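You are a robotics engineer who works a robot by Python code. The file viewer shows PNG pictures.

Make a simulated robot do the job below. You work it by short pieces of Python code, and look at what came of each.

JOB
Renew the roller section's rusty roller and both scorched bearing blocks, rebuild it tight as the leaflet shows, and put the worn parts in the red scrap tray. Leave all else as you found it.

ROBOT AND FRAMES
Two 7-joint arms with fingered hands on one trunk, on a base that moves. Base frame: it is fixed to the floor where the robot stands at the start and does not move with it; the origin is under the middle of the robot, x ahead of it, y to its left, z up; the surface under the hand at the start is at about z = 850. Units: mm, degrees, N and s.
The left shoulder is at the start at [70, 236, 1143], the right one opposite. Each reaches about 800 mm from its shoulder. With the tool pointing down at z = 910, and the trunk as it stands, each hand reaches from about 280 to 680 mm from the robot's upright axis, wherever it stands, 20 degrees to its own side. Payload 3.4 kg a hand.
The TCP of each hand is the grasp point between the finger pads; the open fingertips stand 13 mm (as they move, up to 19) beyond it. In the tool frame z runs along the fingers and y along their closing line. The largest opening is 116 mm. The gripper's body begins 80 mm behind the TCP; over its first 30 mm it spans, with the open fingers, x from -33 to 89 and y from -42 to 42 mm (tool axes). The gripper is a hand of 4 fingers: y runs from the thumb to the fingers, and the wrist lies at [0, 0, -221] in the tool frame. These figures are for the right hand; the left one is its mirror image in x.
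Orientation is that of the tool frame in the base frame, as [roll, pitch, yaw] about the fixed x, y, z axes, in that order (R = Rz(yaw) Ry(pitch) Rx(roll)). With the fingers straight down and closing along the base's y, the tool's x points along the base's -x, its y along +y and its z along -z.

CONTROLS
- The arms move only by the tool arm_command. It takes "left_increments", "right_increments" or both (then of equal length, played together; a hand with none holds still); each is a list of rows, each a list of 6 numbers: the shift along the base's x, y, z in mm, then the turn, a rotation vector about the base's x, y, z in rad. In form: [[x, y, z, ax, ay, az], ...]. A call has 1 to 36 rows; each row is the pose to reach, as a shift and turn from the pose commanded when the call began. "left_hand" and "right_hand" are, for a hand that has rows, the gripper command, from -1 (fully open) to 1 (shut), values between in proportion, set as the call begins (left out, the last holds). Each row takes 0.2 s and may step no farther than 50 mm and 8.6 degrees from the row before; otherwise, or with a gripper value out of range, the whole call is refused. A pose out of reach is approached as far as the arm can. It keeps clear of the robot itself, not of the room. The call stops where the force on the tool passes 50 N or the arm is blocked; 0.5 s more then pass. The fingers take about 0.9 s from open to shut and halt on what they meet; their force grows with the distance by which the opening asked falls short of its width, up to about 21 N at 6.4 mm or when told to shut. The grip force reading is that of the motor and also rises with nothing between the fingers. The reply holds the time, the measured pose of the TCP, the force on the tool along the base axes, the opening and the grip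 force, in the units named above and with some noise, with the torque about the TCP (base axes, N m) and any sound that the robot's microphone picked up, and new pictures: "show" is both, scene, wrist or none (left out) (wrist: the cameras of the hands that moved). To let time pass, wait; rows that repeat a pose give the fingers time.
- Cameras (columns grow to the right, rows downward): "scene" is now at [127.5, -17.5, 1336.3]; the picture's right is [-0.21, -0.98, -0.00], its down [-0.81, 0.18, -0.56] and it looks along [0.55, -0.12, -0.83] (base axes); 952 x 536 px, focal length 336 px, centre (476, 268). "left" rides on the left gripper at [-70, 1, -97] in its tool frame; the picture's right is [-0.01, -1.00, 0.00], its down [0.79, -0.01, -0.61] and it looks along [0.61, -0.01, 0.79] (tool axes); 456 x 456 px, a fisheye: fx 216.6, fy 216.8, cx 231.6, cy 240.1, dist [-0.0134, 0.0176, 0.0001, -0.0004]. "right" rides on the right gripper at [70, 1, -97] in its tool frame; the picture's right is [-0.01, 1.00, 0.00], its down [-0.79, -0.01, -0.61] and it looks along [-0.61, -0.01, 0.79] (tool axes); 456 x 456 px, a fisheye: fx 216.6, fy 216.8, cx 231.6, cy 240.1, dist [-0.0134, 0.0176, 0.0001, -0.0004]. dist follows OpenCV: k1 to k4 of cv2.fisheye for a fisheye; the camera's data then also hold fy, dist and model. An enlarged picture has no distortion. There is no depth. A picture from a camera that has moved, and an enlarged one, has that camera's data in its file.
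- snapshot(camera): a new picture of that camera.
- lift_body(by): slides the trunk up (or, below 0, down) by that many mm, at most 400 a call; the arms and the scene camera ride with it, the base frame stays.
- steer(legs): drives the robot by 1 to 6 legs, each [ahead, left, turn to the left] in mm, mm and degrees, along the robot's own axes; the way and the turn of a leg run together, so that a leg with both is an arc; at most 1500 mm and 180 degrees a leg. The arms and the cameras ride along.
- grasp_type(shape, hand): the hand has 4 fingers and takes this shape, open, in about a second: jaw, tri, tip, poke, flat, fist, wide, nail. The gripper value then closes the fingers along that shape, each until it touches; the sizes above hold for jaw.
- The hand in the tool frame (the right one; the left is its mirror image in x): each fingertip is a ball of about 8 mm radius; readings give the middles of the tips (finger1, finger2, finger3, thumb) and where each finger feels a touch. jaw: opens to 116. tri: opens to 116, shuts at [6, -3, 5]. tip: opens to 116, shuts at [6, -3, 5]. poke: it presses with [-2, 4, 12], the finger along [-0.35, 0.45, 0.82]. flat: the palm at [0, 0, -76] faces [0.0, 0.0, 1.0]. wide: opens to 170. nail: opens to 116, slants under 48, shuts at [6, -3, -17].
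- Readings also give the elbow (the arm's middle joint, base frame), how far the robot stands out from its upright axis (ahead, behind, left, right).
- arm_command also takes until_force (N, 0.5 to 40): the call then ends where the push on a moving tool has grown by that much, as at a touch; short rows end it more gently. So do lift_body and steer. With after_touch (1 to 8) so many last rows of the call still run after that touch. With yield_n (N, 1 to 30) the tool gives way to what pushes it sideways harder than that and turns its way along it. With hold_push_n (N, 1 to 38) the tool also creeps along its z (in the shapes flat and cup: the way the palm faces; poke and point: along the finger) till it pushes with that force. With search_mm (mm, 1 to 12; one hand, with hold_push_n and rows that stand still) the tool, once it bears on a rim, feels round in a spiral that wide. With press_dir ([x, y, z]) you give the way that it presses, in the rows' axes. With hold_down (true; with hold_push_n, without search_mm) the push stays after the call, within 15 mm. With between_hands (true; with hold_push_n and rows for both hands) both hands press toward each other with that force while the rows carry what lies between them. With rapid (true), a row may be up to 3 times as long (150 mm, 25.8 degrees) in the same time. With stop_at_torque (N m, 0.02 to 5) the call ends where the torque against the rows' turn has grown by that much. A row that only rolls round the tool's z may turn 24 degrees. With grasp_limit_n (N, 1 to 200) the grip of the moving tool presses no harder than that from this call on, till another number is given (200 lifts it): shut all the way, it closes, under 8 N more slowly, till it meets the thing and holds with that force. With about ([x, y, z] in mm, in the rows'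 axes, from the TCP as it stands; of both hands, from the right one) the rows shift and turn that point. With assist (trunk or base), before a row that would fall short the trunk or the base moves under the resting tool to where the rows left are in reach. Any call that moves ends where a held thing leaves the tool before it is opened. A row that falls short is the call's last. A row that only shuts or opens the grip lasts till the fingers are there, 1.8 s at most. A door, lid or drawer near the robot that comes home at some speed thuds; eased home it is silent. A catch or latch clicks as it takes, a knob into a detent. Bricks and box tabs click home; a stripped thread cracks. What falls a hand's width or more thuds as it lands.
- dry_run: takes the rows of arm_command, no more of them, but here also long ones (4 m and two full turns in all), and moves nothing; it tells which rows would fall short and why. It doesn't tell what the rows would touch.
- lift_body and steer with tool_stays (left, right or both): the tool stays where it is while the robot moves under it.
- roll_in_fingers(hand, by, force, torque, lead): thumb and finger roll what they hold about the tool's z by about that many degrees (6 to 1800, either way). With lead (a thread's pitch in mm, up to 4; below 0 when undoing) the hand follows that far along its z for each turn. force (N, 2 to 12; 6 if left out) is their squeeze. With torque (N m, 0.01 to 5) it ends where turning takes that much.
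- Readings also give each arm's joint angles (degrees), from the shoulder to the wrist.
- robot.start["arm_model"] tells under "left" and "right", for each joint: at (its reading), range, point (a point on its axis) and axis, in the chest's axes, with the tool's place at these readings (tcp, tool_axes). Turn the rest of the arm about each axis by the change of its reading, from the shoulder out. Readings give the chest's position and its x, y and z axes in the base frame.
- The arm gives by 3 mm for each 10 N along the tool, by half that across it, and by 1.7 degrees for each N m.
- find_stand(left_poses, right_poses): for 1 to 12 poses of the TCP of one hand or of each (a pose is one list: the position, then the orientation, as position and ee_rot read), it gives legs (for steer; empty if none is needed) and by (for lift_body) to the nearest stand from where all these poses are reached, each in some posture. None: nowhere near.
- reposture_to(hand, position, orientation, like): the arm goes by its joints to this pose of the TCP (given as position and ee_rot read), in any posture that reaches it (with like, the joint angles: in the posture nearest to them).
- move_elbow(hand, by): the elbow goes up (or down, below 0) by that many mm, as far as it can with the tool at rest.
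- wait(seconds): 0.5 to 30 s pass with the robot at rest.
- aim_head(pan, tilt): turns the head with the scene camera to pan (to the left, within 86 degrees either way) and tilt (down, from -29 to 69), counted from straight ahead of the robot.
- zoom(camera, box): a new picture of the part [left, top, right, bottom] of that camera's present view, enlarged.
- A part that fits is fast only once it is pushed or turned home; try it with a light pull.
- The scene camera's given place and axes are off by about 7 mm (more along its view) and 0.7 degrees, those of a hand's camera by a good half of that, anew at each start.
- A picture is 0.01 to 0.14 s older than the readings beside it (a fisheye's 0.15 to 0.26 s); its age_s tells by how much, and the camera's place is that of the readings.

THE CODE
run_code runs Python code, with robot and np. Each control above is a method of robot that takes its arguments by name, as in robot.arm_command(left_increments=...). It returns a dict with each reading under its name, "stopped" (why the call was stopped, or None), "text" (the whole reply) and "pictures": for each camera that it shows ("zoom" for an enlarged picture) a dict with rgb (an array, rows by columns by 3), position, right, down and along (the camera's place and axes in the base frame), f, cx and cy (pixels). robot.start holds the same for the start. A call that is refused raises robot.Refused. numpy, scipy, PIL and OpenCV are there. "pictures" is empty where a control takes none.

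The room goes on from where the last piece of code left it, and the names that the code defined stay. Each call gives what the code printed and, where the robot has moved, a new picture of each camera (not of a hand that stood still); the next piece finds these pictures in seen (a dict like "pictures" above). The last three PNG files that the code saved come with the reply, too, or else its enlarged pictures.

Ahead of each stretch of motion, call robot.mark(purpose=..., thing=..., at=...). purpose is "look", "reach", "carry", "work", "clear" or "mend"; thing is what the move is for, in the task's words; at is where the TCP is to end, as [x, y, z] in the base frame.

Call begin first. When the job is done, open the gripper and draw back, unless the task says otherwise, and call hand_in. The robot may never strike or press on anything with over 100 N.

Request:
begin()

```text
The code runs in /workdir/runs/start0.
time_s: 0.0
left_position: [488.3, 12.5, 1087.4]
left_ee_rot: [179.8, 0.0, 179.9]
left_wrist_force: [0.0, 0.2, -0.5]
left_torque: [0.02, -0.02, -0.01]
left_opening: 115.9
left_grasp_force: 0.1
left_shape: jaw
left_fingertips: [[-18.9, 65.6, 5.2], [19.2, 66.5, 4.8], [18.6, -66.1, 4.8], [-19.2, -65.7, 4.6]]
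left_joint angles: [101.7, 10.6, -75.1, 72.7, -83.8, 109.5, -25.4]
left_elbow: [338.0, 257.2, 1206.0]
right_position: [386.2, -294.9, 1079.6]
right_ee_rot: [179.9, -0.2, 179.9]
right_wrist_force: [1.0, -0.2, -0.2]
right_torque: [-0.04, 0.01, 0.03]
right_opening: 115.9
right_grasp_force: 0.0
right_shape: jaw
right_fingertips: [[18.6, 66.8, 5.6], [-18.9, 66.1, 4.5], [-19.8, -66.0, 5.0], [18.7, -65.2, 5.2]]
right_joint angles: [-5.5, 130.7, 19.6, 115.9, -48.6, 82.0, 122.2]
right_elbow: [116.6, -436.0, 1326.7]
trunk travel left (down, up): [-650.0, 290.0]
robot x, y, heading: [4.2, 0.9, -0.2]
stands out: [583.0, 263.0, 329.0, 516.0]
chest position: [1.4, -1.7, 1143.1]
chest axes: [[1.0, 0.0, -0.0026], [0.0, 1.0, 0.0011], [0.0026, -0.0011, 1.0]]
head pan, tilt: [-12.2, 55.9]
at 0 s; pictures: scene, right, left
```

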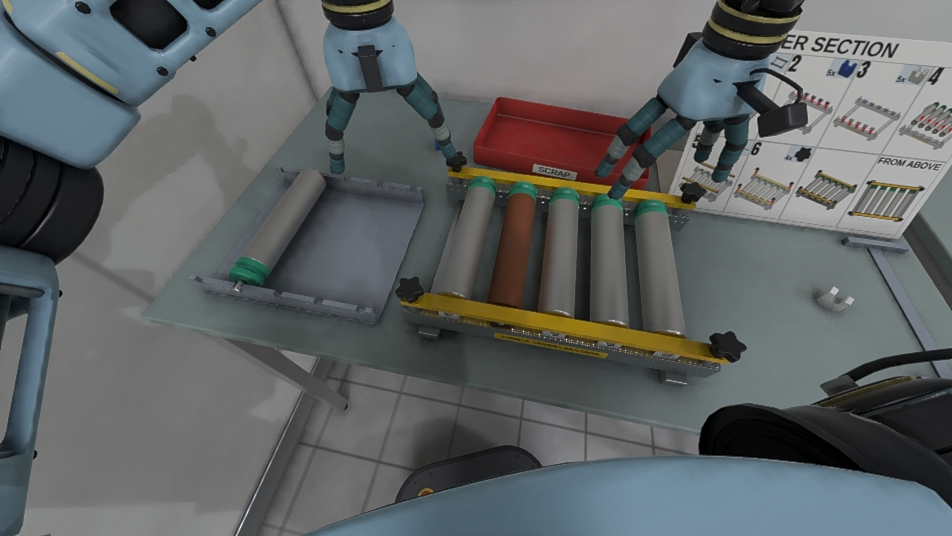

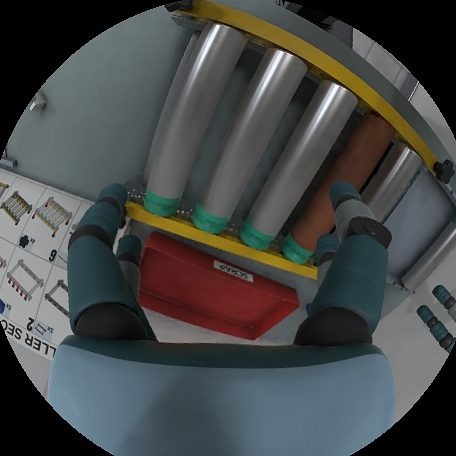

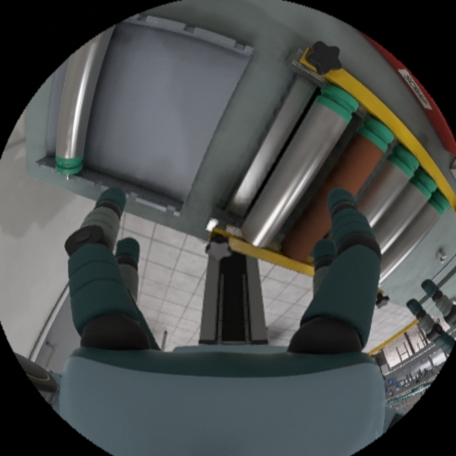

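```python
from PIL import Image
import numpy as np, cv2, json
print(robot.start.keys())
print(robot.start["arm_model"])
for k,p in robot.start["pictures"].items():
    print(k,{a:(b if a!='rgb' else b.shape) for a,b in p.items()})
r=robot.zoom(camera="scene", box=[670,20,952,260])
print(r['text'])
r=robot.zoom(camera="scene", box=[380,140,760,400])
r=robot.zoom(camera="scene", box=[160,100,480,340])
```

```text
dict_keys(['stopped', 'text', 'time_s', 'left_position', 'left_ee_rot', 'left_wrist_force', 'left_torque', 'left_opening', 'left_grasp_force', 'left_shape', 'left_fingertips', 'left_joint angles', 'left_elbow', 'right_position', 'right_ee_rot', 'right_wrist_force', 'right_torque', 'right_opening', 'right_grasp_force', 'right_shape', 'right_fingertips', 'right_joint angles', 'right_elbow', 'trunk travel left (down, up)', 'robot x, y, heading', 'stands out', 'chest position', 'chest axes', 'head pan, tilt', 'pictures', 'arm_model'])
{'left': {'at': [101.69, 10.59, -75.07, 72.66, -83.79, 109.49, -25.35], 'range': [[-66.0, 170.0], [-23.0, 147.0], [-147.0, 147.0], [2.0, 144.0], [-164.0, 164.0], [-115.0, 115.0], [-172.0, 172.0]], 'point': [[67.1, 170.4, 0.1], [67.1, 237.3, 0.0], [146.0, 252.4, 16.5], [333.6, 260.4, 63.4], [398.0, 190.9, 99.1], [481.0, 15.2, 168.6], [481.3, 15.1, 113.6]], 'axis': [[0.0, -1.0, 0.0011], [-0.2051, 0.001, 0.9787], [-0.9621, -0.1841, -0.2014], [0.2446, -0.2543, -0.9357], [-0.4023, 0.8514, -0.3365], [0.9035, 0.4285, 0.0041], [-0.005, 0.0011, 1.0]], 'slides': [False, False, False, False, False, False, False], 'tcp': [482.1, 14.9, -52.8], 'tool_axes': [[-1.0, -0.0003, -0.005], [-0.0003, 1.0, -0.0011], [0.005, -0.0011, -1.0]]}, 'right': {'at': [-5.48, 130.7, 19.58, 115.91, -48.65, 82.03, 122.21], 'range': [[-66.0, 170.0], [-23.0, 147.0], [-147.0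, 147.0], [2.0, 144.0], [-164.0, 164.0], [-115.0, 115.0], [-172.0, 172.0]], 'point': [[67.1, -168.0, 0.4], [67.1, -234.9, 0.5], [72.0, -297.0, 53.9], [111.2, -435.8, 183.0], [206.3, -401.3, 188.7], [379.3, -292.4, 160.7], [379.6, -292.4, 105.7]], 'axis': [[0.0, -1.0, 0.0011], [-0.9957, 0.0001, 0.093], [0.0607, -0.7575, 0.65], [-0.2672, 0.6151, 0.7417], [0.8385, 0.5278, -0.1356], [-0.533, 0.8461, -0.003], [0.0043, -0.0009, -1.0]], 'slides': [False, False, False, False, False, False, False], 'tcp': [380.3, -292.6, -60.7], 'tool_axes': [[-1.0, -0.0001, -0.0043], [-0.0001, 1.0, -0.0009], [0.0043, -0.0009, -1.0]]}}
scene {'position': array([ 127.5,  -17.5, 1336.3]), 'right': array([-2.115e-01, -9.774e-01, -5.000e-04]), 'down': array([-0.8105,  0.1757, -0.5588]), 'along': array([ 0.5462, -0.1178, -0.8293]), 'f': 335.6, 'cx': 476.0, 'cy': 268.0, 'age_s': 0.036, 'rgb': (536, 952, 3)}
right {'position': array([ 315.9, -294.5, 1179.3]), 'right': array([0.0095, 1.    , 0.0021]), 'down': array([ 0.7961, -0.0088,  0.6051]), 'along': array([ 0.605 , -0.0041, -0.7961]), 'f': 216.6, 'cx': 231.6, 'cy': 240.1, 'fy': 216.8, 'dist': array([-0.0134,  0.0176,  0.0001, -0.0004]), 'model': 'fisheye', 'age_s': 0.211, 'rgb': (456, 456, 3)}
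left {'position': array([ 557.8,   12.9, 1184.9]), 'right': array([ 0.0089, -1.    , -0.0025]), 'down': array([-0.7945, -0.0085,  0.6073]), 'along': array([-0.6072, -0.0033, -0.7945]), 'f': 216.6, 'cx': 231.6, 'cy': 240.1, 'fy': 216.8, 'dist': array([-0.0134,  0.0176,  0.0001, -0.0004]), 'model': 'fisheye', 'age_s': 0.216, 'rgb': (456, 456, 3)}
2.23 times; it has an f, cx and cy of its own
at 0 s; pictures: 002_zoom.png, 003_zoom.png, 004_zoom.png
```

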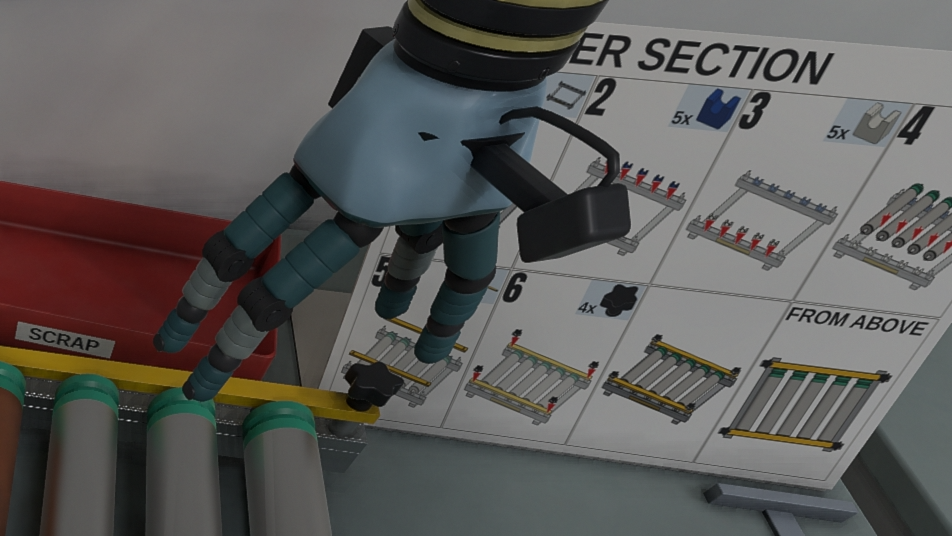

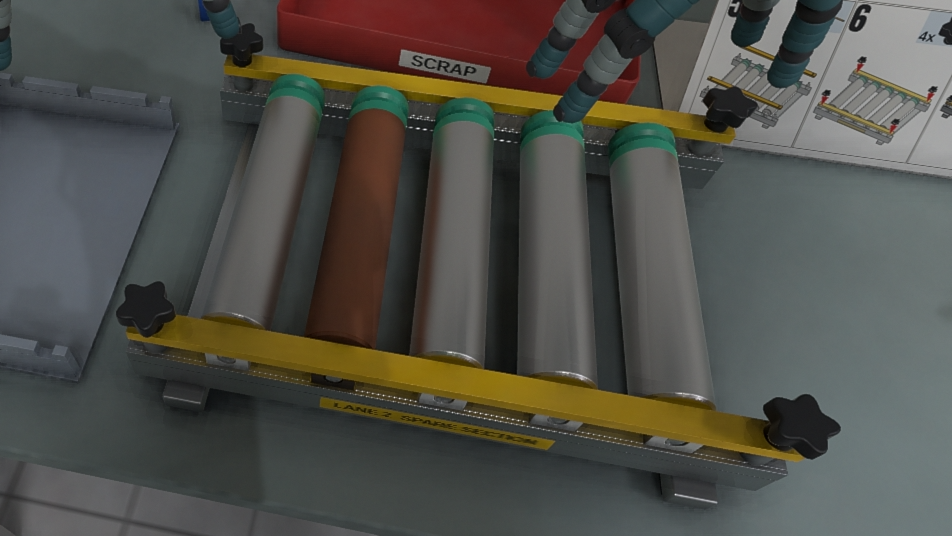

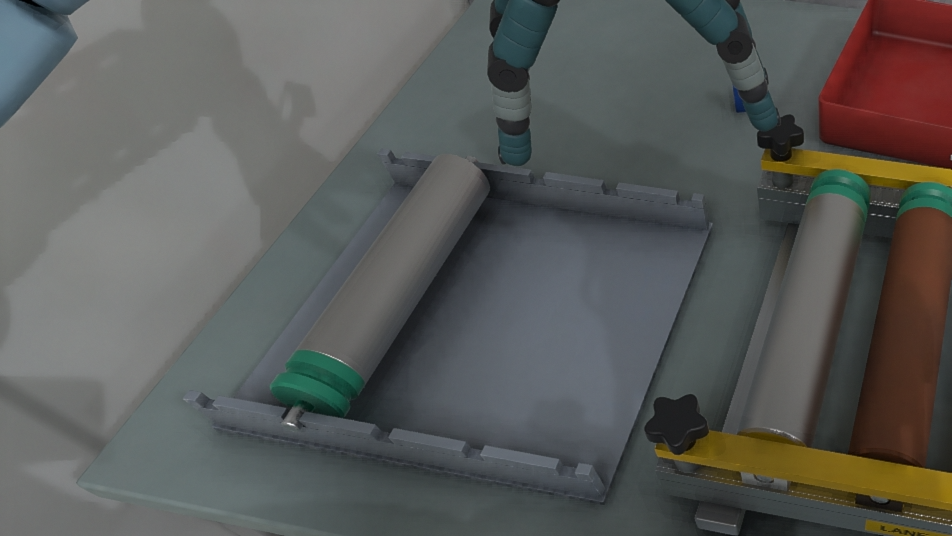

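```python
def zs(cam,box,name,gain=1.0):
    r=robot.zoom(camera=cam, box=box)
    p=r['pictures']['zoom']
    im=np.clip(p['rgb'].astype(float)*gain,0,255).astype(np.uint8)
    Image.fromarray(im).save(name)
    return p
z1=zs("scene",[780,50,940,140],'a.png',1.5)
z2=zs("scene",[680,140,840,230],'b.png',1.5)
z3=zs("scene",[790,140,950,230],'c.png',1.5)
```

```text
at 0 s; pictures: a.png, b.png, c.png
```

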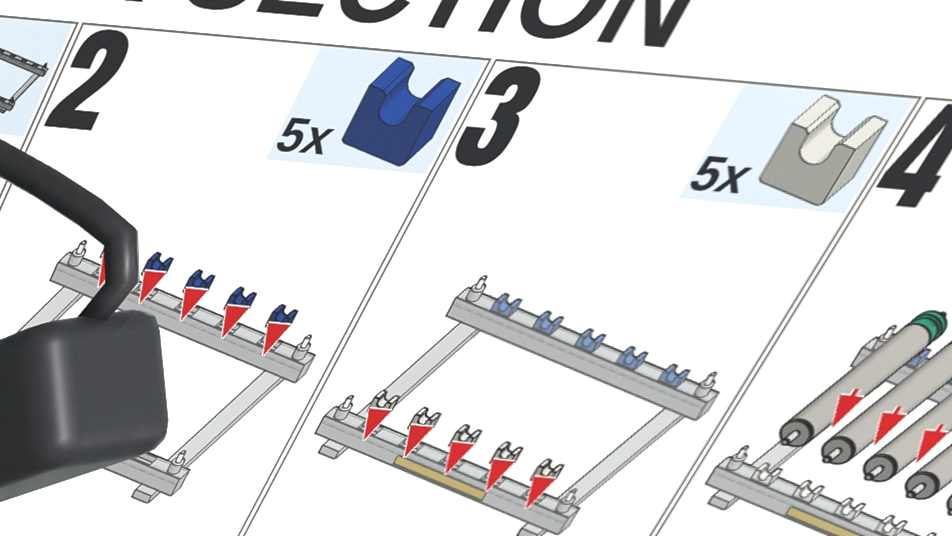

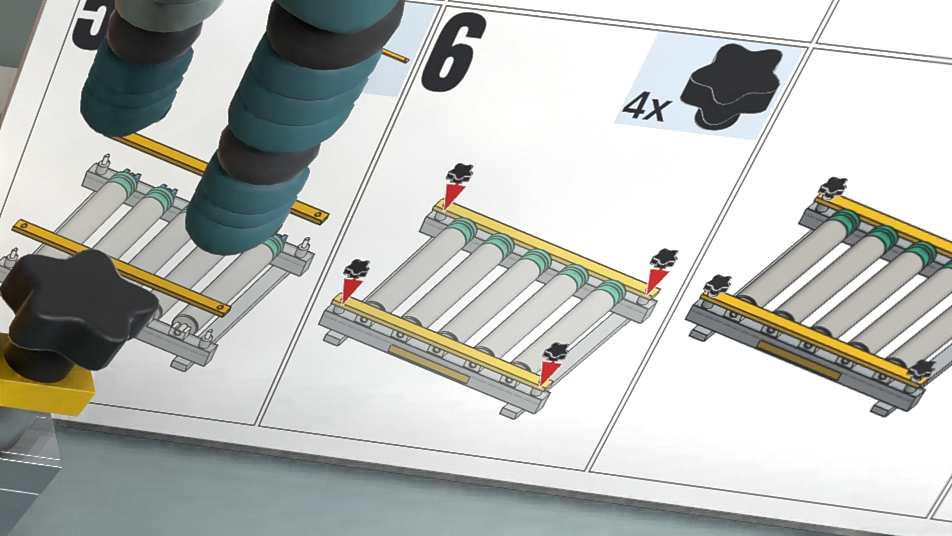

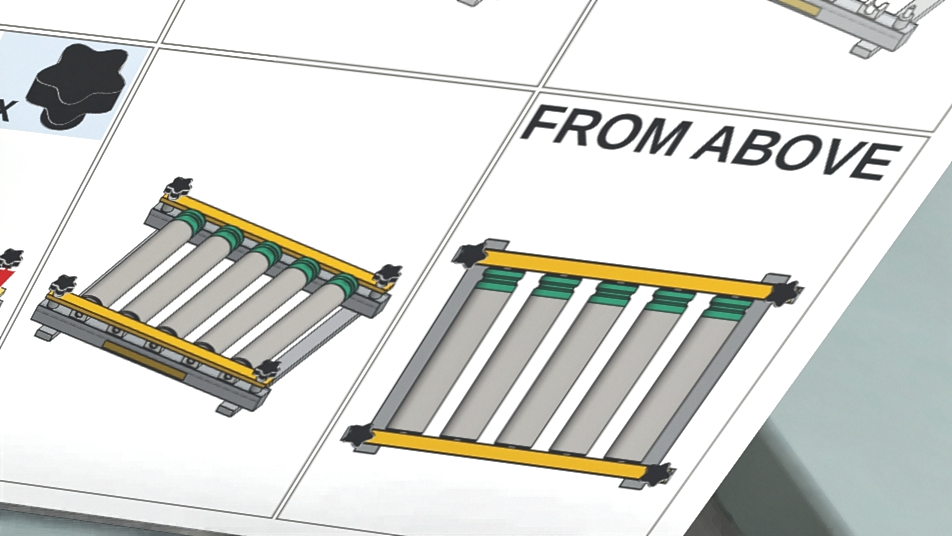

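```python
z4=zs("scene",[390,265,550,355],'a.png',1.7)
z5=zs("scene",[600,305,760,395],'b.png',1.7)
z6=zs("scene",[760,255,920,345],'c.png',1.7)
```

```text
at 0 s; pictures: a.png, b.png, c.png
```

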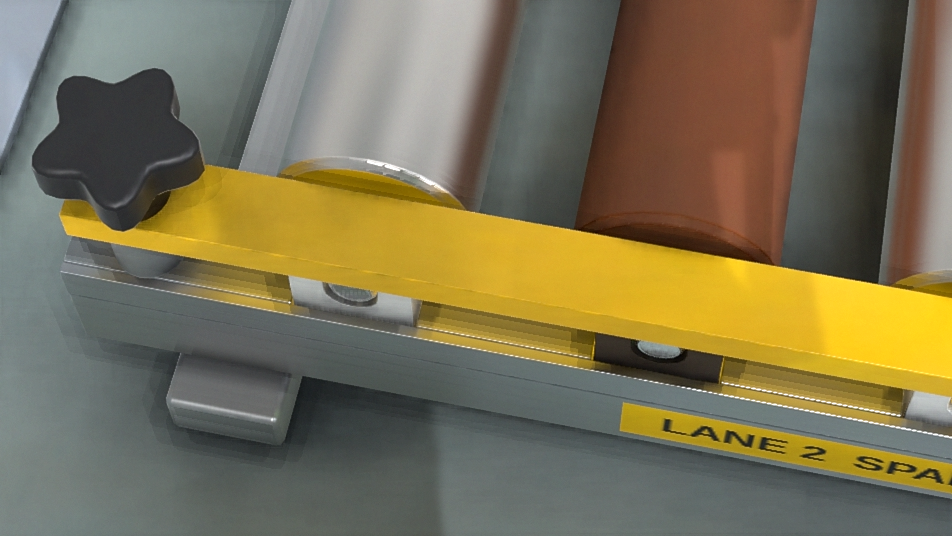

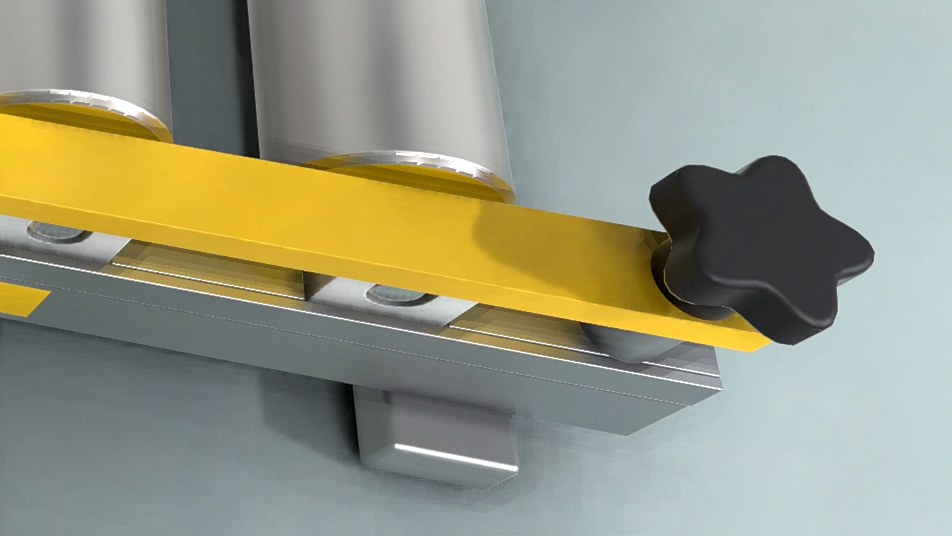

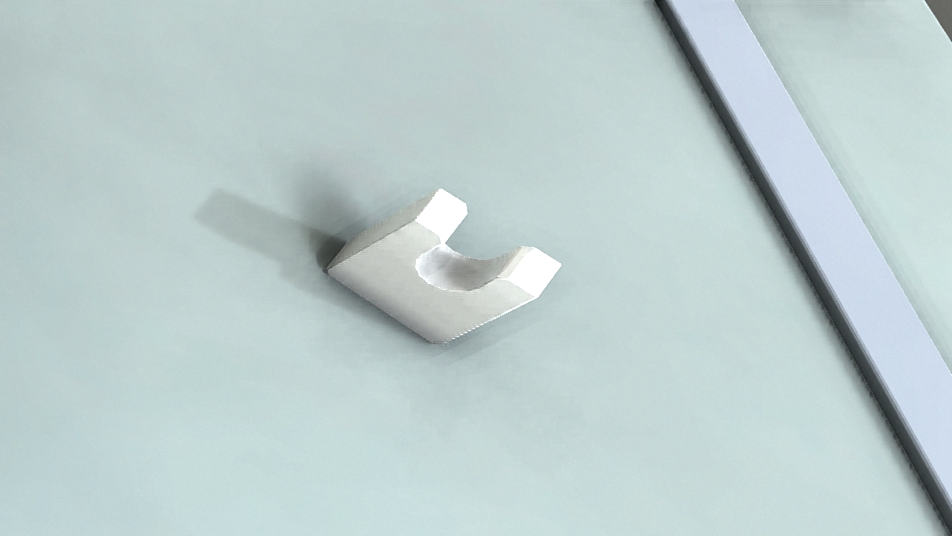

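```python
z7=zs("scene",[420,125,580,215],'a.png',1.7)
z8=zs("right",[220,200,340,320],'b.png',1.7)
z9=zs("left",[280,20,420,160],'c.png',1.7)
```

```text
at 0 s; pictures: a.png, b.png, c.png
```

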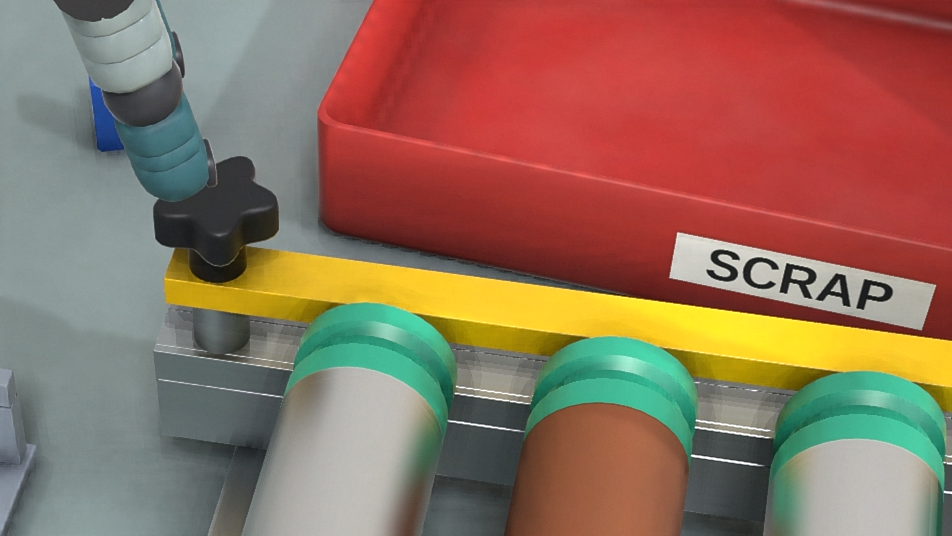

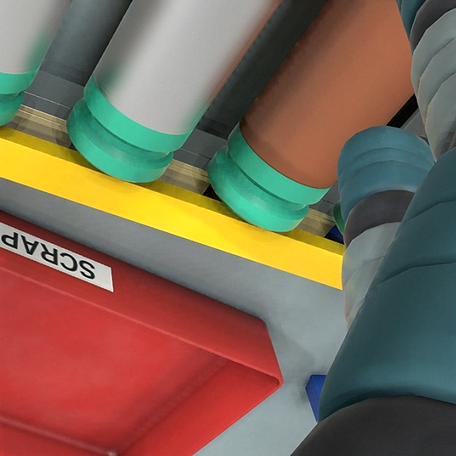

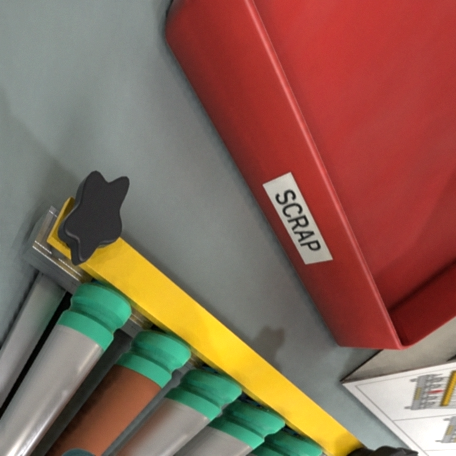

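```python
z10=zs("scene",[570,160,730,250],'a.png',1.7)
z11=zs("right",[110,170,230,290],'b.png',1.7)
z12=zs("scene",[850,60,952,160],'c.png',1.5)
```

```text
at 0 s; pictures: a.png, b.png, c.png
```

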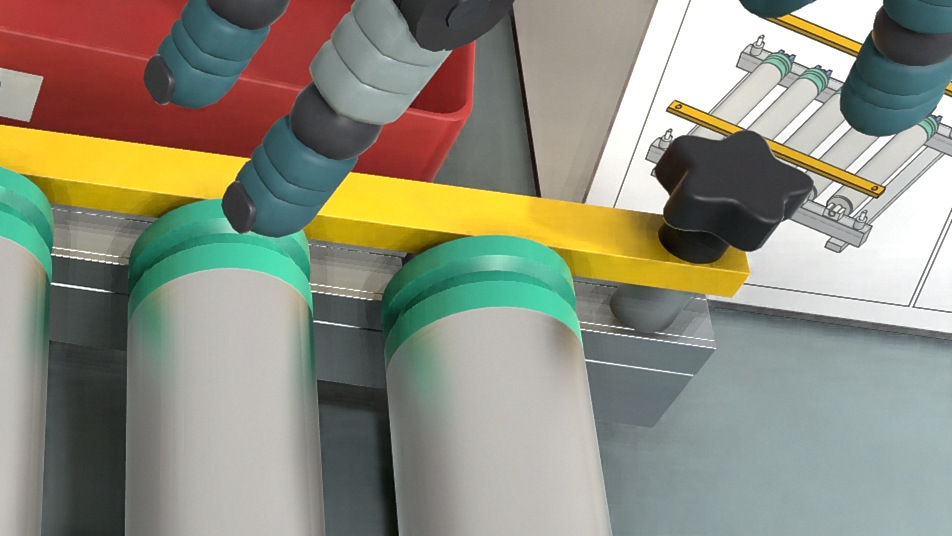

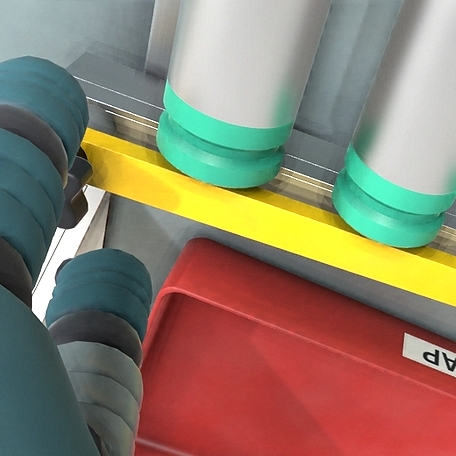

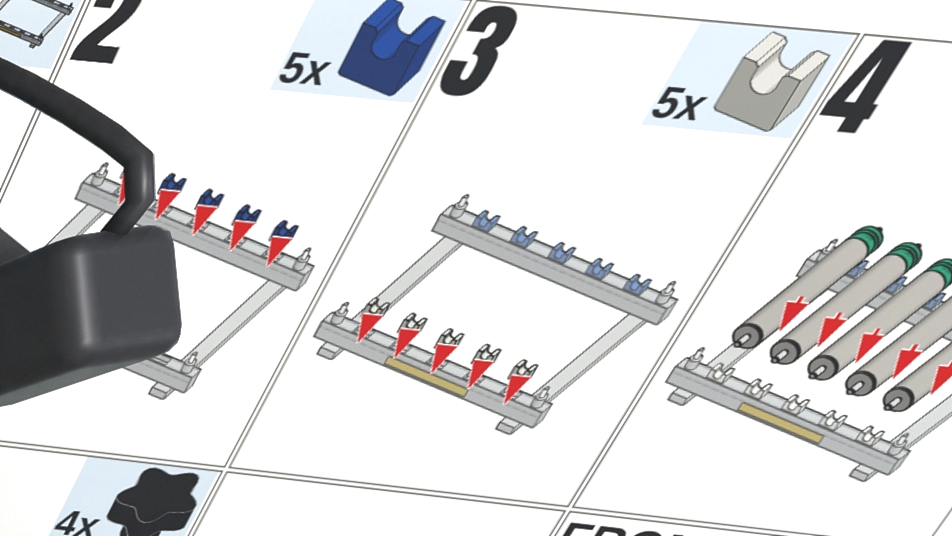

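```python
from scipy.spatial.transform import Rotation as Rot
def ray(p,u,v):
    if p.get('model')=='fisheye':
        K=np.array([[p['f'],0,p['cx']],[0,p['fy'],p['cy']],[0,0,1]])
        x=(u-p['cx'])/p['f']; y=(v-p['cy'])/p['fy']
        td=np.hypot(x,y); th=td; k=p['dist']
        for _ in range(20):
            th=td/(1+k[0]*th**2+k[1]*th**4+k[2]*th**6+k[3]*th**8)
        d=np.array([np.sin(th)*x/max(td,1e-9),np.sin(th)*y/max(td,1e-9),np.cos(th)])
    else:
        d=np.array([(u-p['cx'])/p['f'],(v-p['cy'])/p.get('fy',p['f']),1.0])
    w=d[0]*np.array(p['right'])+d[1]*np.array(p['down'])+d[2]*np.array(p['along'])
    return np.array(p['position'],float),w/np.linalg.norm(w)
def onz(p,u,v,z):
    o,d=ray(p,u,v); return o+d*(z-o[2])/d[2]
def proj(p,P):
    P=np.asarray(P,float); D=P-np.array(p['position'])
    x=D@np.array(p['right']);y=D@np.array(p['down']);z=D@np.array(p['along'])
    if p.get('model')=='fisheye':
        r=np.hypot(x,y); th=np.arctan2(r,z); k=p['dist']
        td=th*(1+k[0]*th**2+k[1]*th**4+k[2]*th**6+k[3]*th**8)
        return np.stack([p['cx']+p['f']*td*x/np.maximum(r,1e-9),p['cy']+p['fy']*td*y/np.maximum(r,1e-9)],-1)
    return np.stack([p['cx']+p['f']*x/z,p['cy']+p.get('fy',p['f'])*y/z],-1)
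def tri(*obs):
    A=np.zeros((3,3));b=np.zeros(3);R=[ray(*o) for o in obs]
    for o,d in R:
        M=np.eye(3)-np.outer(d,d);A+=M;b+=M@o
    X=np.linalg.solve(A,b)
    return X.round(1),[round(float(np.linalg.norm(np.cross(X-o,d))),1) for o,d in R]
def ortho(p,z,x0,x1,y0,y1,s=2.0,gain=1.5,grid=50,name=None):
    H=int((x1-x0)*s);W=int((y1-y0)*s)
    X=x1-np.arange(H)/s;Y=y1-np.arange(W)/s
    XX,YY=np.meshgrid(X,Y,indexing='ij')
    uv=proj(p,np.stack([XX,YY,np.full_like(XX,z)],-1)).astype(np.float32)
    im=cv2.remap(p['rgb'],uv[...,0],uv[...,1],cv2.INTER_CUBIC)
    im=np.clip(im*gain,0,255).astype(np.uint8)
    if grid:
        ov=im.copy()
        for x in np.arange(np.ceil(x0/grid)*grid,x1,grid):
            r=int(round((x1-x)*s));cv2.line(ov,(0,r),(W,r),(0,255,255),1)
        for y in np.arange(np.ceil(y0/grid)*grid,y1,grid):
            c=int(round((y1-y)*s));cv2.line(ov,(c,0),(c,H),(0,255,255),1)
        im=cv2.addWeighted(ov,0.3,im,0.7,0)
        for x in np.arange(np.ceil(x0/grid)*grid,x1,grid):
            r=int(round((x1-x)*s));cv2.putText(im,str(int(x)),(0,r-2),0,0.4,(255,0,255),1)
        for y in np.arange(np.ceil(y0/grid)*grid,y1,grid):
            c=int(round((y1-y)*s));cv2.putText(im,str(int(y)),(c+2,10),0,0.4,(255,0,255),1)
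    if name: Image.fromarray(im).save(name)
    return im
S0=robot.start['pictures']['scene'];L0=robot.start['pictures']['left'];R0=robot.start['pictures']['right']
ortho(S0,850,150,850,-800,450,s=1.0,name='a.png')
zl1=zs("left",[185,205,265,285],'b.png',1.7)
zr1=zs("right",[400,130,456,210],'c.png',1.7)
print({k:v for k,v in zl1.items() if k!='rgb'})
```

```text
{'position': array([ 557.8,   12.9, 1184.9]), 'right': array([ 0.0089, -1.    , -0.0025]), 'down': array([-0.7945, -0.0085,  0.6073]), 'along': array([-0.6072, -0.0033, -0.7945]), 'f': 1199.8, 'cx': 266.4, 'cy': 199.3, 'age_s': 0.216}
at 0 s; pictures: a.png, b.png, c.png
```

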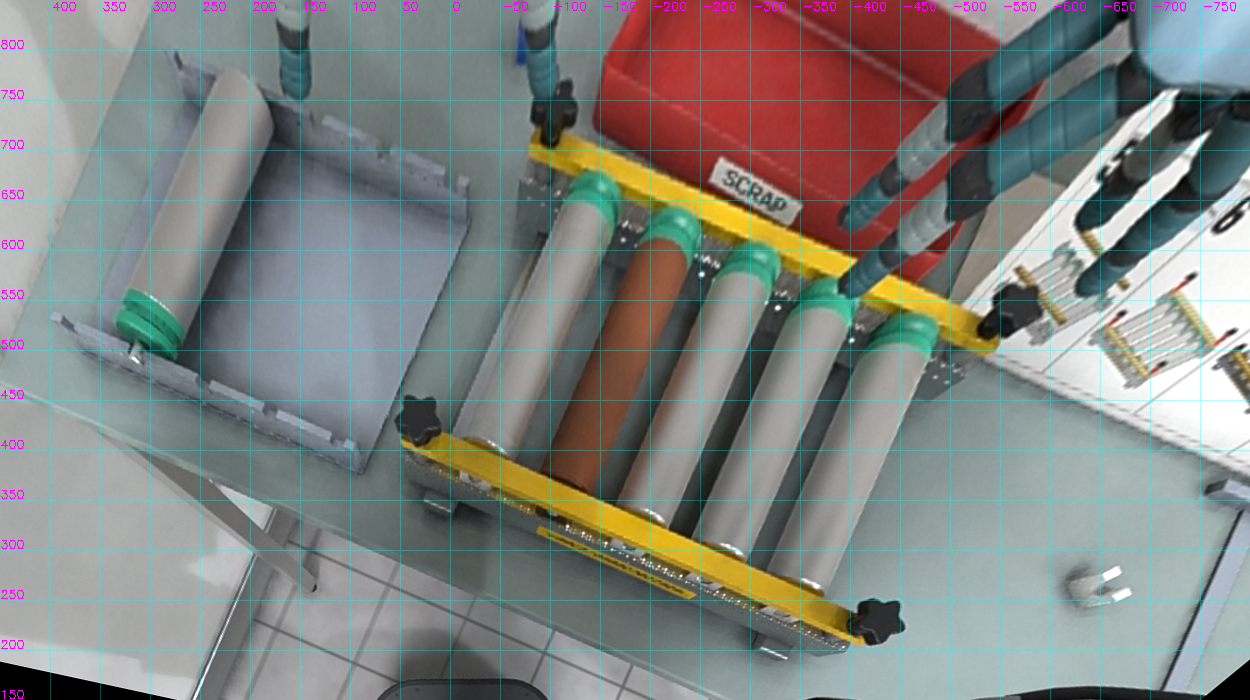

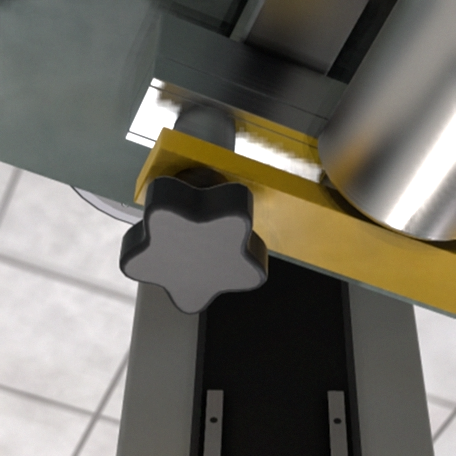

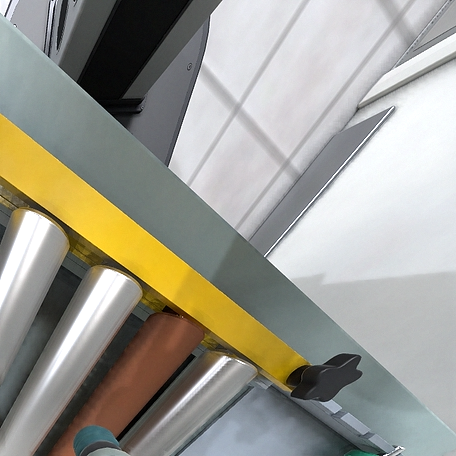

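```python
print('NL',tri((z4,117,135),(zl1,196,258)))
print('NL3',tri((z4,117,135),(zl1,196,258),(zr1,338,378)))
print('FL',tri((z7,217,195),(z9,100,212)))
for z in (920,925,930,935,940):
    print(z,[onz(*o,z).round(1) for o in [(z4,117,135),(z7,217,195),(z5,775,243),(z10,735,176)]])
zr2=zs("right",[150,0,230,50],'a.png',1.7)
zr3=zs("right",[10,75,70,135],'b.png',1.7)
zl2=zs("left",[295,30,355,90],'c.png',1.7)
```

```text
NL (array([365.5,  24.7, 957. ]), [4.5, 4.5])
NL3 (array([362.1,  25.6, 959.9]), [5.9, 5.5, 5.5])
FL (array([618. , -86.5, 951.3]), [1.9, 1.9])
920 [array([388.6,  23.9, 920. ]), array([659.3, -94. , 920. ]), array([ 213.5, -372.3,  920. ]), array([ 484. , -489.4,  920. ])]
925 [array([385.5,  23.4, 925. ]), array([652.9, -93.1, 925. ]), array([ 212.4, -368. ,  925. ]), array([ 479.8, -483.8,  925. ])]
930 [array([382.3,  22.9, 930. ]), array([646.5, -92.2, 930. ]), array([ 211.4, -363.8,  930. ]), array([ 475.5, -478.1,  930. ])]
935 [array([379.2,  22.4, 935. ]), array([640.1, -91.2, 935. ]), array([ 210.4, -359.5,  935. ]), array([ 471.2, -472.4,  935. ])]
940 [array([376. ,  21.9, 940. ]), array([633.7, -90.3, 940. ]), array([ 209.3, -355.3,  940. ]), array([ 466.9, -466.8,  940. ])]
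at 0 s; pictures: a.png, b.png, c.png
```

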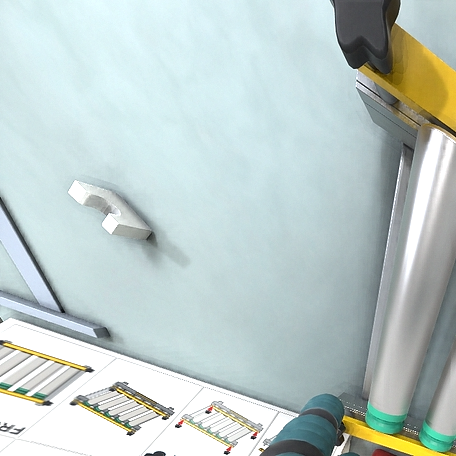

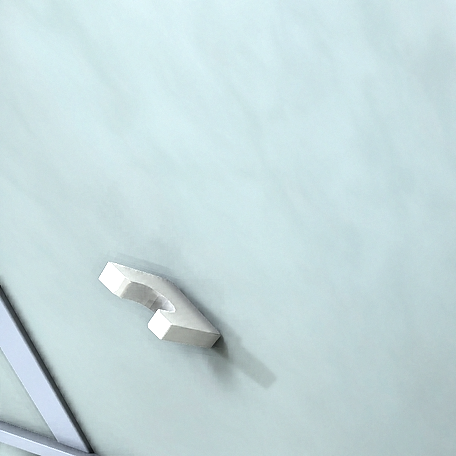

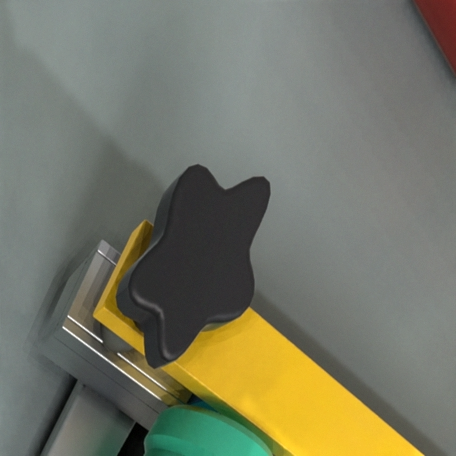

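```python
from scipy.optimize import least_squares
AM=robot.start['arm_model']
def fk(side,q,full=False):
    m=AM[side];R=np.eye(3);t=np.zeros(3);pts=[]
    for i in range(7):
        a=np.array(m['axis'][i]);a=a/np.linalg.norm(a);p=np.array(m['point'][i])
        pts.append(R@p+t)
        Ri=Rot.from_rotvec(a*np.radians(q[i]-m['at'][i])).as_matrix()
        t=R@(p-Ri@p)+t;R=R@Ri
    P=R@np.array(m['tcp'])+t;T=R@np.array(m['tool_axes']).T
    return (P,T,pts) if full else (P,T)
def ik(side,P,T,q0,w=0.02):
    m=AM[side];lo,hi=np.array(m['range']).T
    q0=np.clip(q0,lo+0.5,hi-0.5)
    def f(q):
        p,t=fk(side,q);return np.r_[p-P,300*Rot.from_matrix(t@T.T).as_rotvec(),w*(q-q0)]
    s=least_squares(f,q0,bounds=(lo,hi));return s.x,np.linalg.norm(s.fun[:6])
TH=np.radians(-23.6)
U=np.array([np.cos(TH),np.sin(TH),0]);V=np.array([-np.sin(TH),np.cos(TH),0]);Z=np.array([0,0,1.])
def uv(P): P=np.asarray(P,float);return np.array([P@U,P@V,P[2]]).round(1)
def W(u,v,z): return u*U+v*V+z*Z
for n,o,z in [('NL',(z4,117,135),955),('FL',(z7,217,195),955),('NR',(z5,775,243),955),('FR',(z10,735,176),955),('edge',(S0,146,314),850),('edge2',(S0,690,425),850),('white',(z6,328,268),850),('white2',(z6,440,344),850),('blue',(z7,98,150),850),('tray',(z7,322,225),850),('trayrim',(z7,322,112),905),('leaf',(S0,668,207),850),('leaf2',(S0,900,240),850),('rack',(S0,375,323),850),('rack2',(S0,426,203),850),('rack3',(S0,207,294),850)]:
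    P=onz(*o,z);print(n,P.round(1),uv(P))
print(tri((z6,442,190),(zr3,155,340)),tri((z6,328,268),(zr3,220,335)))
for s in ('left','right'):
    P,T,pts=fk(s,AM[s]['at'],True);print(s,[np.round(p) for p in pts], np.linalg.norm(pts[1]-pts[3]),np.linalg.norm(pts[3]-pts[5]))
    q=np.array(AM[s]['at']);
    for e in (2,10,20,40):
        q[3]=e;P,T,pts=fk(s,q,True);print(e,np.linalg.norm(pts[1]-pts[5]))
zs("left",[130,220,350,400],'a.png',1.5)
zs("right",[230,0,456,160],'b.png',1.5);
```

```text
NL [366.6  20.4 955. ] [327.8 165.5 955. ]
FL [614.6 -87.6 955. ] [598.2 165.8 955. ]
NR [ 206.2 -342.5  955. ] [ 326.1 -231.3  955. ]
FR [ 454.1 -449.8  955. ] [ 596.1 -230.4  955. ]
edge [472.9 448.4 850. ] [253.8 600.2 850. ]
edge2 [ 141.8 -311.2  850. ] [ 254.6 -228.4  850. ]
white [ 268. -617.  850.] [ 492.6 -458.1  850. ]
white2 [ 241.8 -628.8  850. ] [ 473.3 -479.4  850. ]
blue [784.8 -66.9 850. ] [746.  252.9 850. ]
tray [ 723.4 -142.   850. ] [719.7 159.5 850. ]
trayrim [ 714.6 -140.4  905. ] [711.1 157.5 905. ]
leaf [ 509.9 -491.   850. ] [ 663.9 -245.8  850. ]
leaf2 [ 342.7 -866.4  850. ] [ 660.9 -656.7  850. ]
rack [379.4  90.9 850. ] [311.3 235.2 850. ]
rack2 [623.  -21.7 850. ] [579.6 229.6 850. ]
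rack3 [491.6 361.2 850. ] [305.8 527.8 850. ]
(array([ 268.8, -615.7,  893.5]), [3.9, 3.9]) (array([ 262.4, -598.8,  868.3]), [2.9, 2.9])
left [array([ 67., 170.,   0.]), array([ 67., 237.,   0.]), array([146., 252.,  16.]), array([334., 260.,  63.]), array([398., 191.,  99.]), array([481.,  15., 169.]), array([481.,  15., 114.])] 274.9098397656948 304.82263695467236
2 577.7901191196834
10 579.6896030620416
20 578.1032549158872
40 561.8128663328536
right [array([  67., -168.,    0.]), array([  67., -235.,    0.]), array([  72., -297.,   54.]), array([ 111., -436.,  183.]), array([ 206., -401.,  189.]), array([ 379., -292.,  161.]), array([ 380., -292.,  106.])] 274.97612623644255 304.8580981374778
2 577.9049230971453
10 579.7933167317673
20 578.1923779913456
40 561.8708125675681
at 0 s; pictures: a.png, b.png
```

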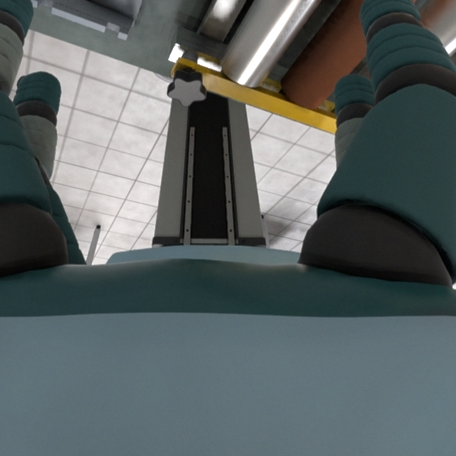

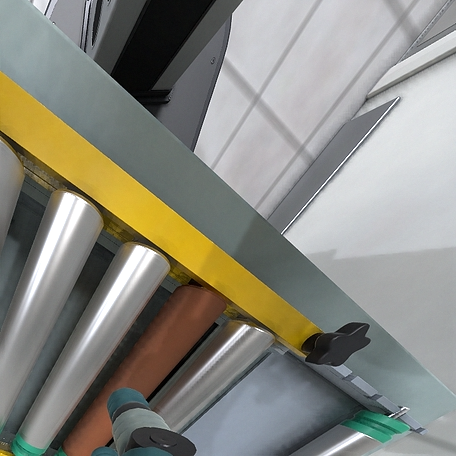

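```python
def Rdown(yaw_deg,tilt=0):
    # yaw 0 = start orientation (x back, y left, z down); tilt>0 leans fingers forward (+x)
    R0_=np.array([[-1,0,0],[0,1,0],[0,0,-1.]])
    return Rot.from_euler('y',-tilt,degrees=True).as_matrix()@Rot.from_euler('z',yaw_deg,degrees=True).as_matrix()@R0_
rng=np.random.default_rng(0)
def best_margin(side,P,T,n=14):
    lo,hi=np.array(AM[side]['range']).T;out=[]
    for i in range(n):
        q0=np.array(AM[side]['at']) if i==0 else lo+(hi-lo)*(0.2+0.6*rng.random(7))
        q,e=ik(side,P,T,q0,0.003)
        if e<1.0: out.append((np.min(np.minimum(q-lo,hi-q)[:6]),q))
    if not out: return None
    return max(out,key=lambda a:a[0])
for ub,lift in [(0,0),(0,100),(30,120),(50,150)]:
    print('--',ub,lift)
    for n,s,u,v,z in [('NL','left',327,166,950),('FL','left',598,166,950),('nbar','left',327,-32,925),('fbar','left',598,-32,925),('nblk','right',327,40,900),('nblkL','left',327,40,900),('fblk','right',598,40,900)]:
        b=best_margin(s,np.array([u-ub,v+32,z-1143-lift]),Rdown(0),8)
        print(n,None if b is None else (round(b[0]),b[1].round()))
```

```text
-- 0 0
NL (7, array([-26., 135.,  29., 137., 117., -59., 152.]))
FL (30, array([ 102.,   25., -109.,   58.,  -73.,   85.,  -60.]))
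nbar (26, array([ 91.,  20., -91., 117., -89.,  89.,   7.]))
fbar None
nblk (25, array([ 85.,   5., -90., 103.,  85., -90.,   8.]))
nblkL (17, array([ 81.,  36., -87., 127., -96.,  93.,   1.]))
fblk None
-- 0 100
NL (8, array([  68.,   65.,  -84.,  136., -106.,   87.,  -20.]))
FL (30, array([ 81.,  25., -87.,  56., -96.,  85., -59.]))
nbar (28, array([  74.,   20.,  -94.,  114., -107.,   87.,    5.]))
fbar None
nblk (18, array([ 102.,   -5., -121.,   99.,  -82.,   57., -172.]))
nblkL (22, array([  71.,   35.,  -96.,  122., -112.,   85.,   -2.]))
fblk None
-- 30 120
NL (4, array([  26.,   60.,  -47.,  140., -120.,  100.,  -24.]))
FL (32, array([ 78.,  31., -88.,  68., -98.,  83., -53.]))
nbar (27, array([  72.,   20.,  -97.,  117., -111.,   86.,    9.]))
fbar (17, array([ 77.,  -6., -91.,  36., -98.,  80., -47.]))
nblk (7, array([  37.,    2.,  -73.,  102., -142.,  108.,  172.]))
nblkL (19, array([  69.,   35., -100.,  125., -117.,   83.,    3.]))
fblk None
-- 50 150
NL (2, array([  46.,   68.,  -76.,  142., -121.,   86.,  -17.]))
FL (38, array([ 78.,  34., -94.,  73., -97.,  77., -50.]))
nbar (26, array([  68.,   19., -101.,  118., -117.,   85.,   12.]))
fbar (21, array([  74.,   -2.,  -92.,   44., -100.,   77.,  -42.]))
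nblk (24, array([  75.,    1., -110.,  102., -109.,   74., -164.]))
nblkL (19, array([  55.,   36.,  -94.,  125., -127.,   87.,    1.]))
fblk None
at 0 s; pictures: none, as the robot has not moved
```

```python
def show(r,keys=None):
    for k in r:
        if k in('pictures','text','arm_model','chest axes','stands out','trunk travel left (down, up)'): continue
        if keys and not any(s in k for s in keys): continue
        print(k,':',r[k])
LAST=dict(robot.start)
def upd(r):
    LAST.update({k:v for k,v in r.items() if k!='pictures'});return r
robot.mark(purpose="reach",thing="roller section (square up to it)",at=[445,-220,1187])
r=upd(robot.lift_body(by=100)); print(r['text'])
d=W(8,-32,0)[:2]-np.array([3,0])
a=np.radians(11.8);d=np.array([[np.cos(a),-np.sin(a)],[np.sin(a),np.cos(a)]])@d
r=upd(robot.steer(legs=[[float(d[0]),float(d[1]),-23.5]])); print(r['text'])
S1=r['pictures']['scene']
r=upd(robot.aim_head(pan=0,tilt=56)); print(r['text'])
S2=r['pictures']['scene']
```

```text
time_s: 2.0
left_position: [487.9, 11.1, 1186.8]
left_ee_rot: [179.8, -0.1, 179.9]
left_wrist_force: [-0.6, -0.4, -0.4]
left_torque: [-0.01, 0.0, 0.03]
left_opening: 115.9
left_grasp_force: 0.1
left_shape: jaw
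left_fingertips: [[-18.9, 65.6, 5.2], [19.2, 66.5, 4.8], [18.6, -66.1, 4.8], [-19.2, -65.7, 4.6]]
left_joint angles: [101.6, 10.4, -74.8, 72.4, -83.9, 109.8, -25.4]
left_elbow: [336.1, 257.9, 1308.4]
right_position: [387.4, -294.6, 1178.6]
right_ee_rot: [179.9, -0.2, 179.9]
right_wrist_force: [0.5, 0.4, -0.1]
right_torque: [0.0, -0.01, 0.02]
right_opening: 115.9
right_grasp_force: 0.0
right_shape: jaw
right_fingertips: [[18.6, 66.8, 5.6], [-18.9, 66.1, 4.5], [-19.8, -66.0, 5.0], [18.7, -65.2, 5.2]]
right_joint angles: [-5.5, 130.8, 19.7, 115.7, -48.5, 82.2, 122.1]
right_elbow: [115.7, -439.3, 1424.3]
trunk travel left (down, up): [-750.0, 190.0]
robot x, y, heading: [4.2, 0.9, -0.2]
stands out: [584.0, 263.0, 328.0, 516.0]
chest position: [3.6, -2.2, 1241.1]
chest axes: [[1.0, 0.0, -0.0027], [0.0, 1.0, 0.0011], [0.0027, -0.0011, 1.0]]
head pan, tilt: [-12.2, 55.9]
time_s: 4.0
left_position: [444.6, -213.5, 1188.0]
left_ee_rot: [179.8, 0.0, 156.8]
left_wrist_force: [-0.8, -0.2, 1.0]
left_torque: [0.01, -0.01, -0.01]
left_opening: 115.9
left_grasp_force: 0.0
left_shape: jaw
left_fingertips: [[-18.9, 65.6, 5.2], [19.2, 66.5, 4.8], [18.6, -66.1, 4.8], [-19.2, -65.7, 4.6]]
left_joint angles: [101.6, 10.4, -74.8, 72.5, -83.9, 109.8, -25.4]
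left_elbow: [403.8, 72.1, 1306.6]
right_position: [229.3, -456.8, 1180.0]
right_ee_rot: [179.8, -0.1, 156.6]
right_wrist_force: [0.1, 0.8, -0.3]
right_torque: [-0.03, 0.01, -0.01]
right_opening: 115.9
right_grasp_force: 0.1
right_shape: jaw
right_fingertips: [[18.6, 66.8, 5.6], [-18.9, 66.1, 4.5], [-19.8, -66.0, 5.0], [18.7, -65.2, 5.2]]
right_joint angles: [-5.4, 130.7, 19.6, 115.8, -48.5, 82.2, 122.1]
right_elbow: [-75.6, -477.9, 1425.5]
trunk travel left (down, up): [-749.0, 191.0]
robot x, y, heading: [-8.9, -29.8, -23.7]
stands out: [583.0, 263.0, 327.0, 517.0]
chest position: [-6.4, -34.5, 1243.4]
chest axes: [[0.9182, -0.3962, -0.0022], [0.3962, 0.9182, 0.0017], [0.0014, -0.0025, 1.0]]
head pan, tilt: [-12.2, 55.9]
time_s: 5.2
left_position: [445.7, -212.6, 1187.1]
left_ee_rot: [179.9, -0.1, 156.8]
left_wrist_force: [0.5, -1.0, 0.0]
left_torque: [0.01, 0.0, 0.01]
left_opening: 115.9
left_grasp_force: 0.0
left_shape: jaw
left_fingertips: [[-18.9, 65.6, 5.2], [19.2, 66.5, 4.8], [18.6, -66.1, 4.8], [-19.2, -65.7, 4.6]]
left_joint angles: [101.6, 10.4, -74.8, 72.4, -83.9, 109.8, -25.4]
left_elbow: [403.8, 72.1, 1306.6]
right_position: [230.5, -456.1, 1179.5]
right_ee_rot: [179.9, -0.1, 156.6]
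right_wrist_force: [-0.8, 0.6, -0.2]
right_torque: [0.01, 0.0, -0.03]
right_opening: 115.9
right_grasp_force: 0.1
right_shape: jaw
right_fingertips: [[18.6, 66.8, 5.6], [-18.9, 66.1, 4.5], [-19.8, -66.0, 5.0], [18.7, -65.2, 5.2]]
right_joint angles: [-5.4, 130.7, 19.6, 115.8, -48.5, 82.2, 122.1]
right_elbow: [-75.6, -477.9, 1425.5]
trunk travel left (down, up): [-749.0, 191.0]
robot x, y, heading: [-8.9, -29.8, -23.7]
stands out: [584.0, 263.0, 328.0, 516.0]
chest position: [-4.7, -35.3, 1242.5]
chest axes: [[0.9182, -0.3961, -0.0026], [0.3961, 0.9182, 0.0011], [0.0019, -0.002, 1.0]]
head pan, tilt: [0.0, 56.1]
at 5 s; pictures: scene, right, left
```

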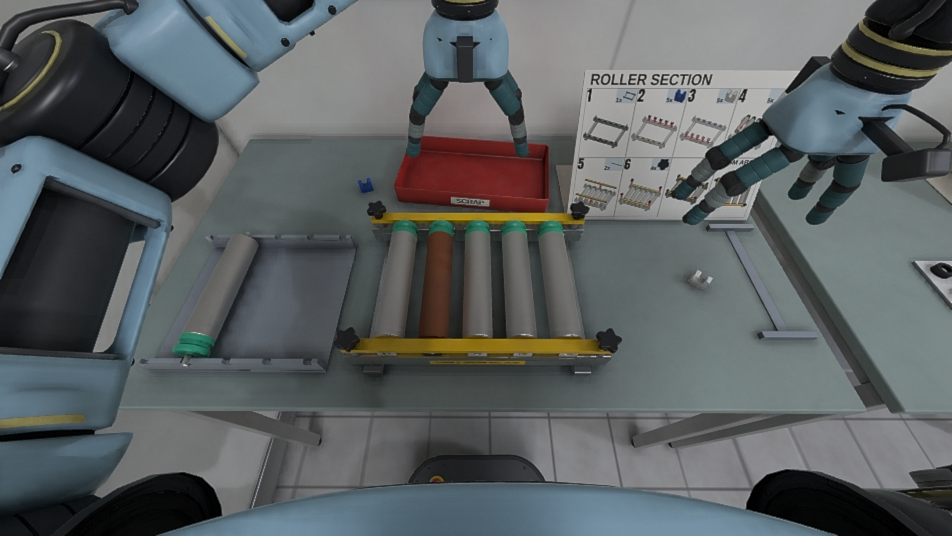

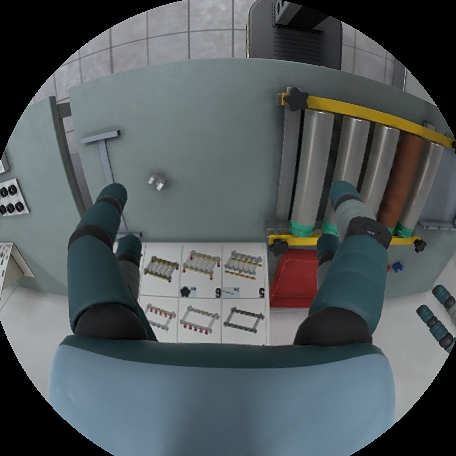

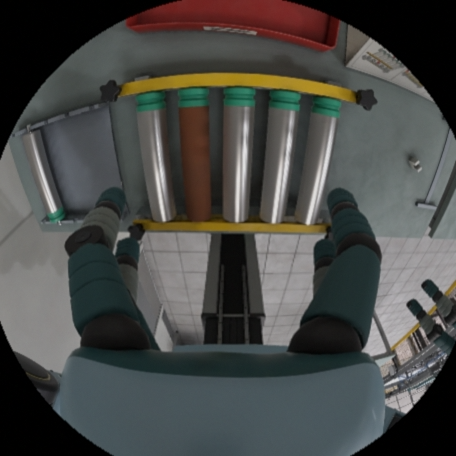

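```python
L2=seen['left'];R2=seen['right'];S2=seen['scene']
zs("scene",[570,65,810,225],'a.png',1.4)
zs("right",[140,240,275,350],'b.png',1.4)
zb2=zs("scene",[310,160,470,250],'c.png',1.7)
```

```text
at 5 s; pictures: a.png, b.png, c.png
```

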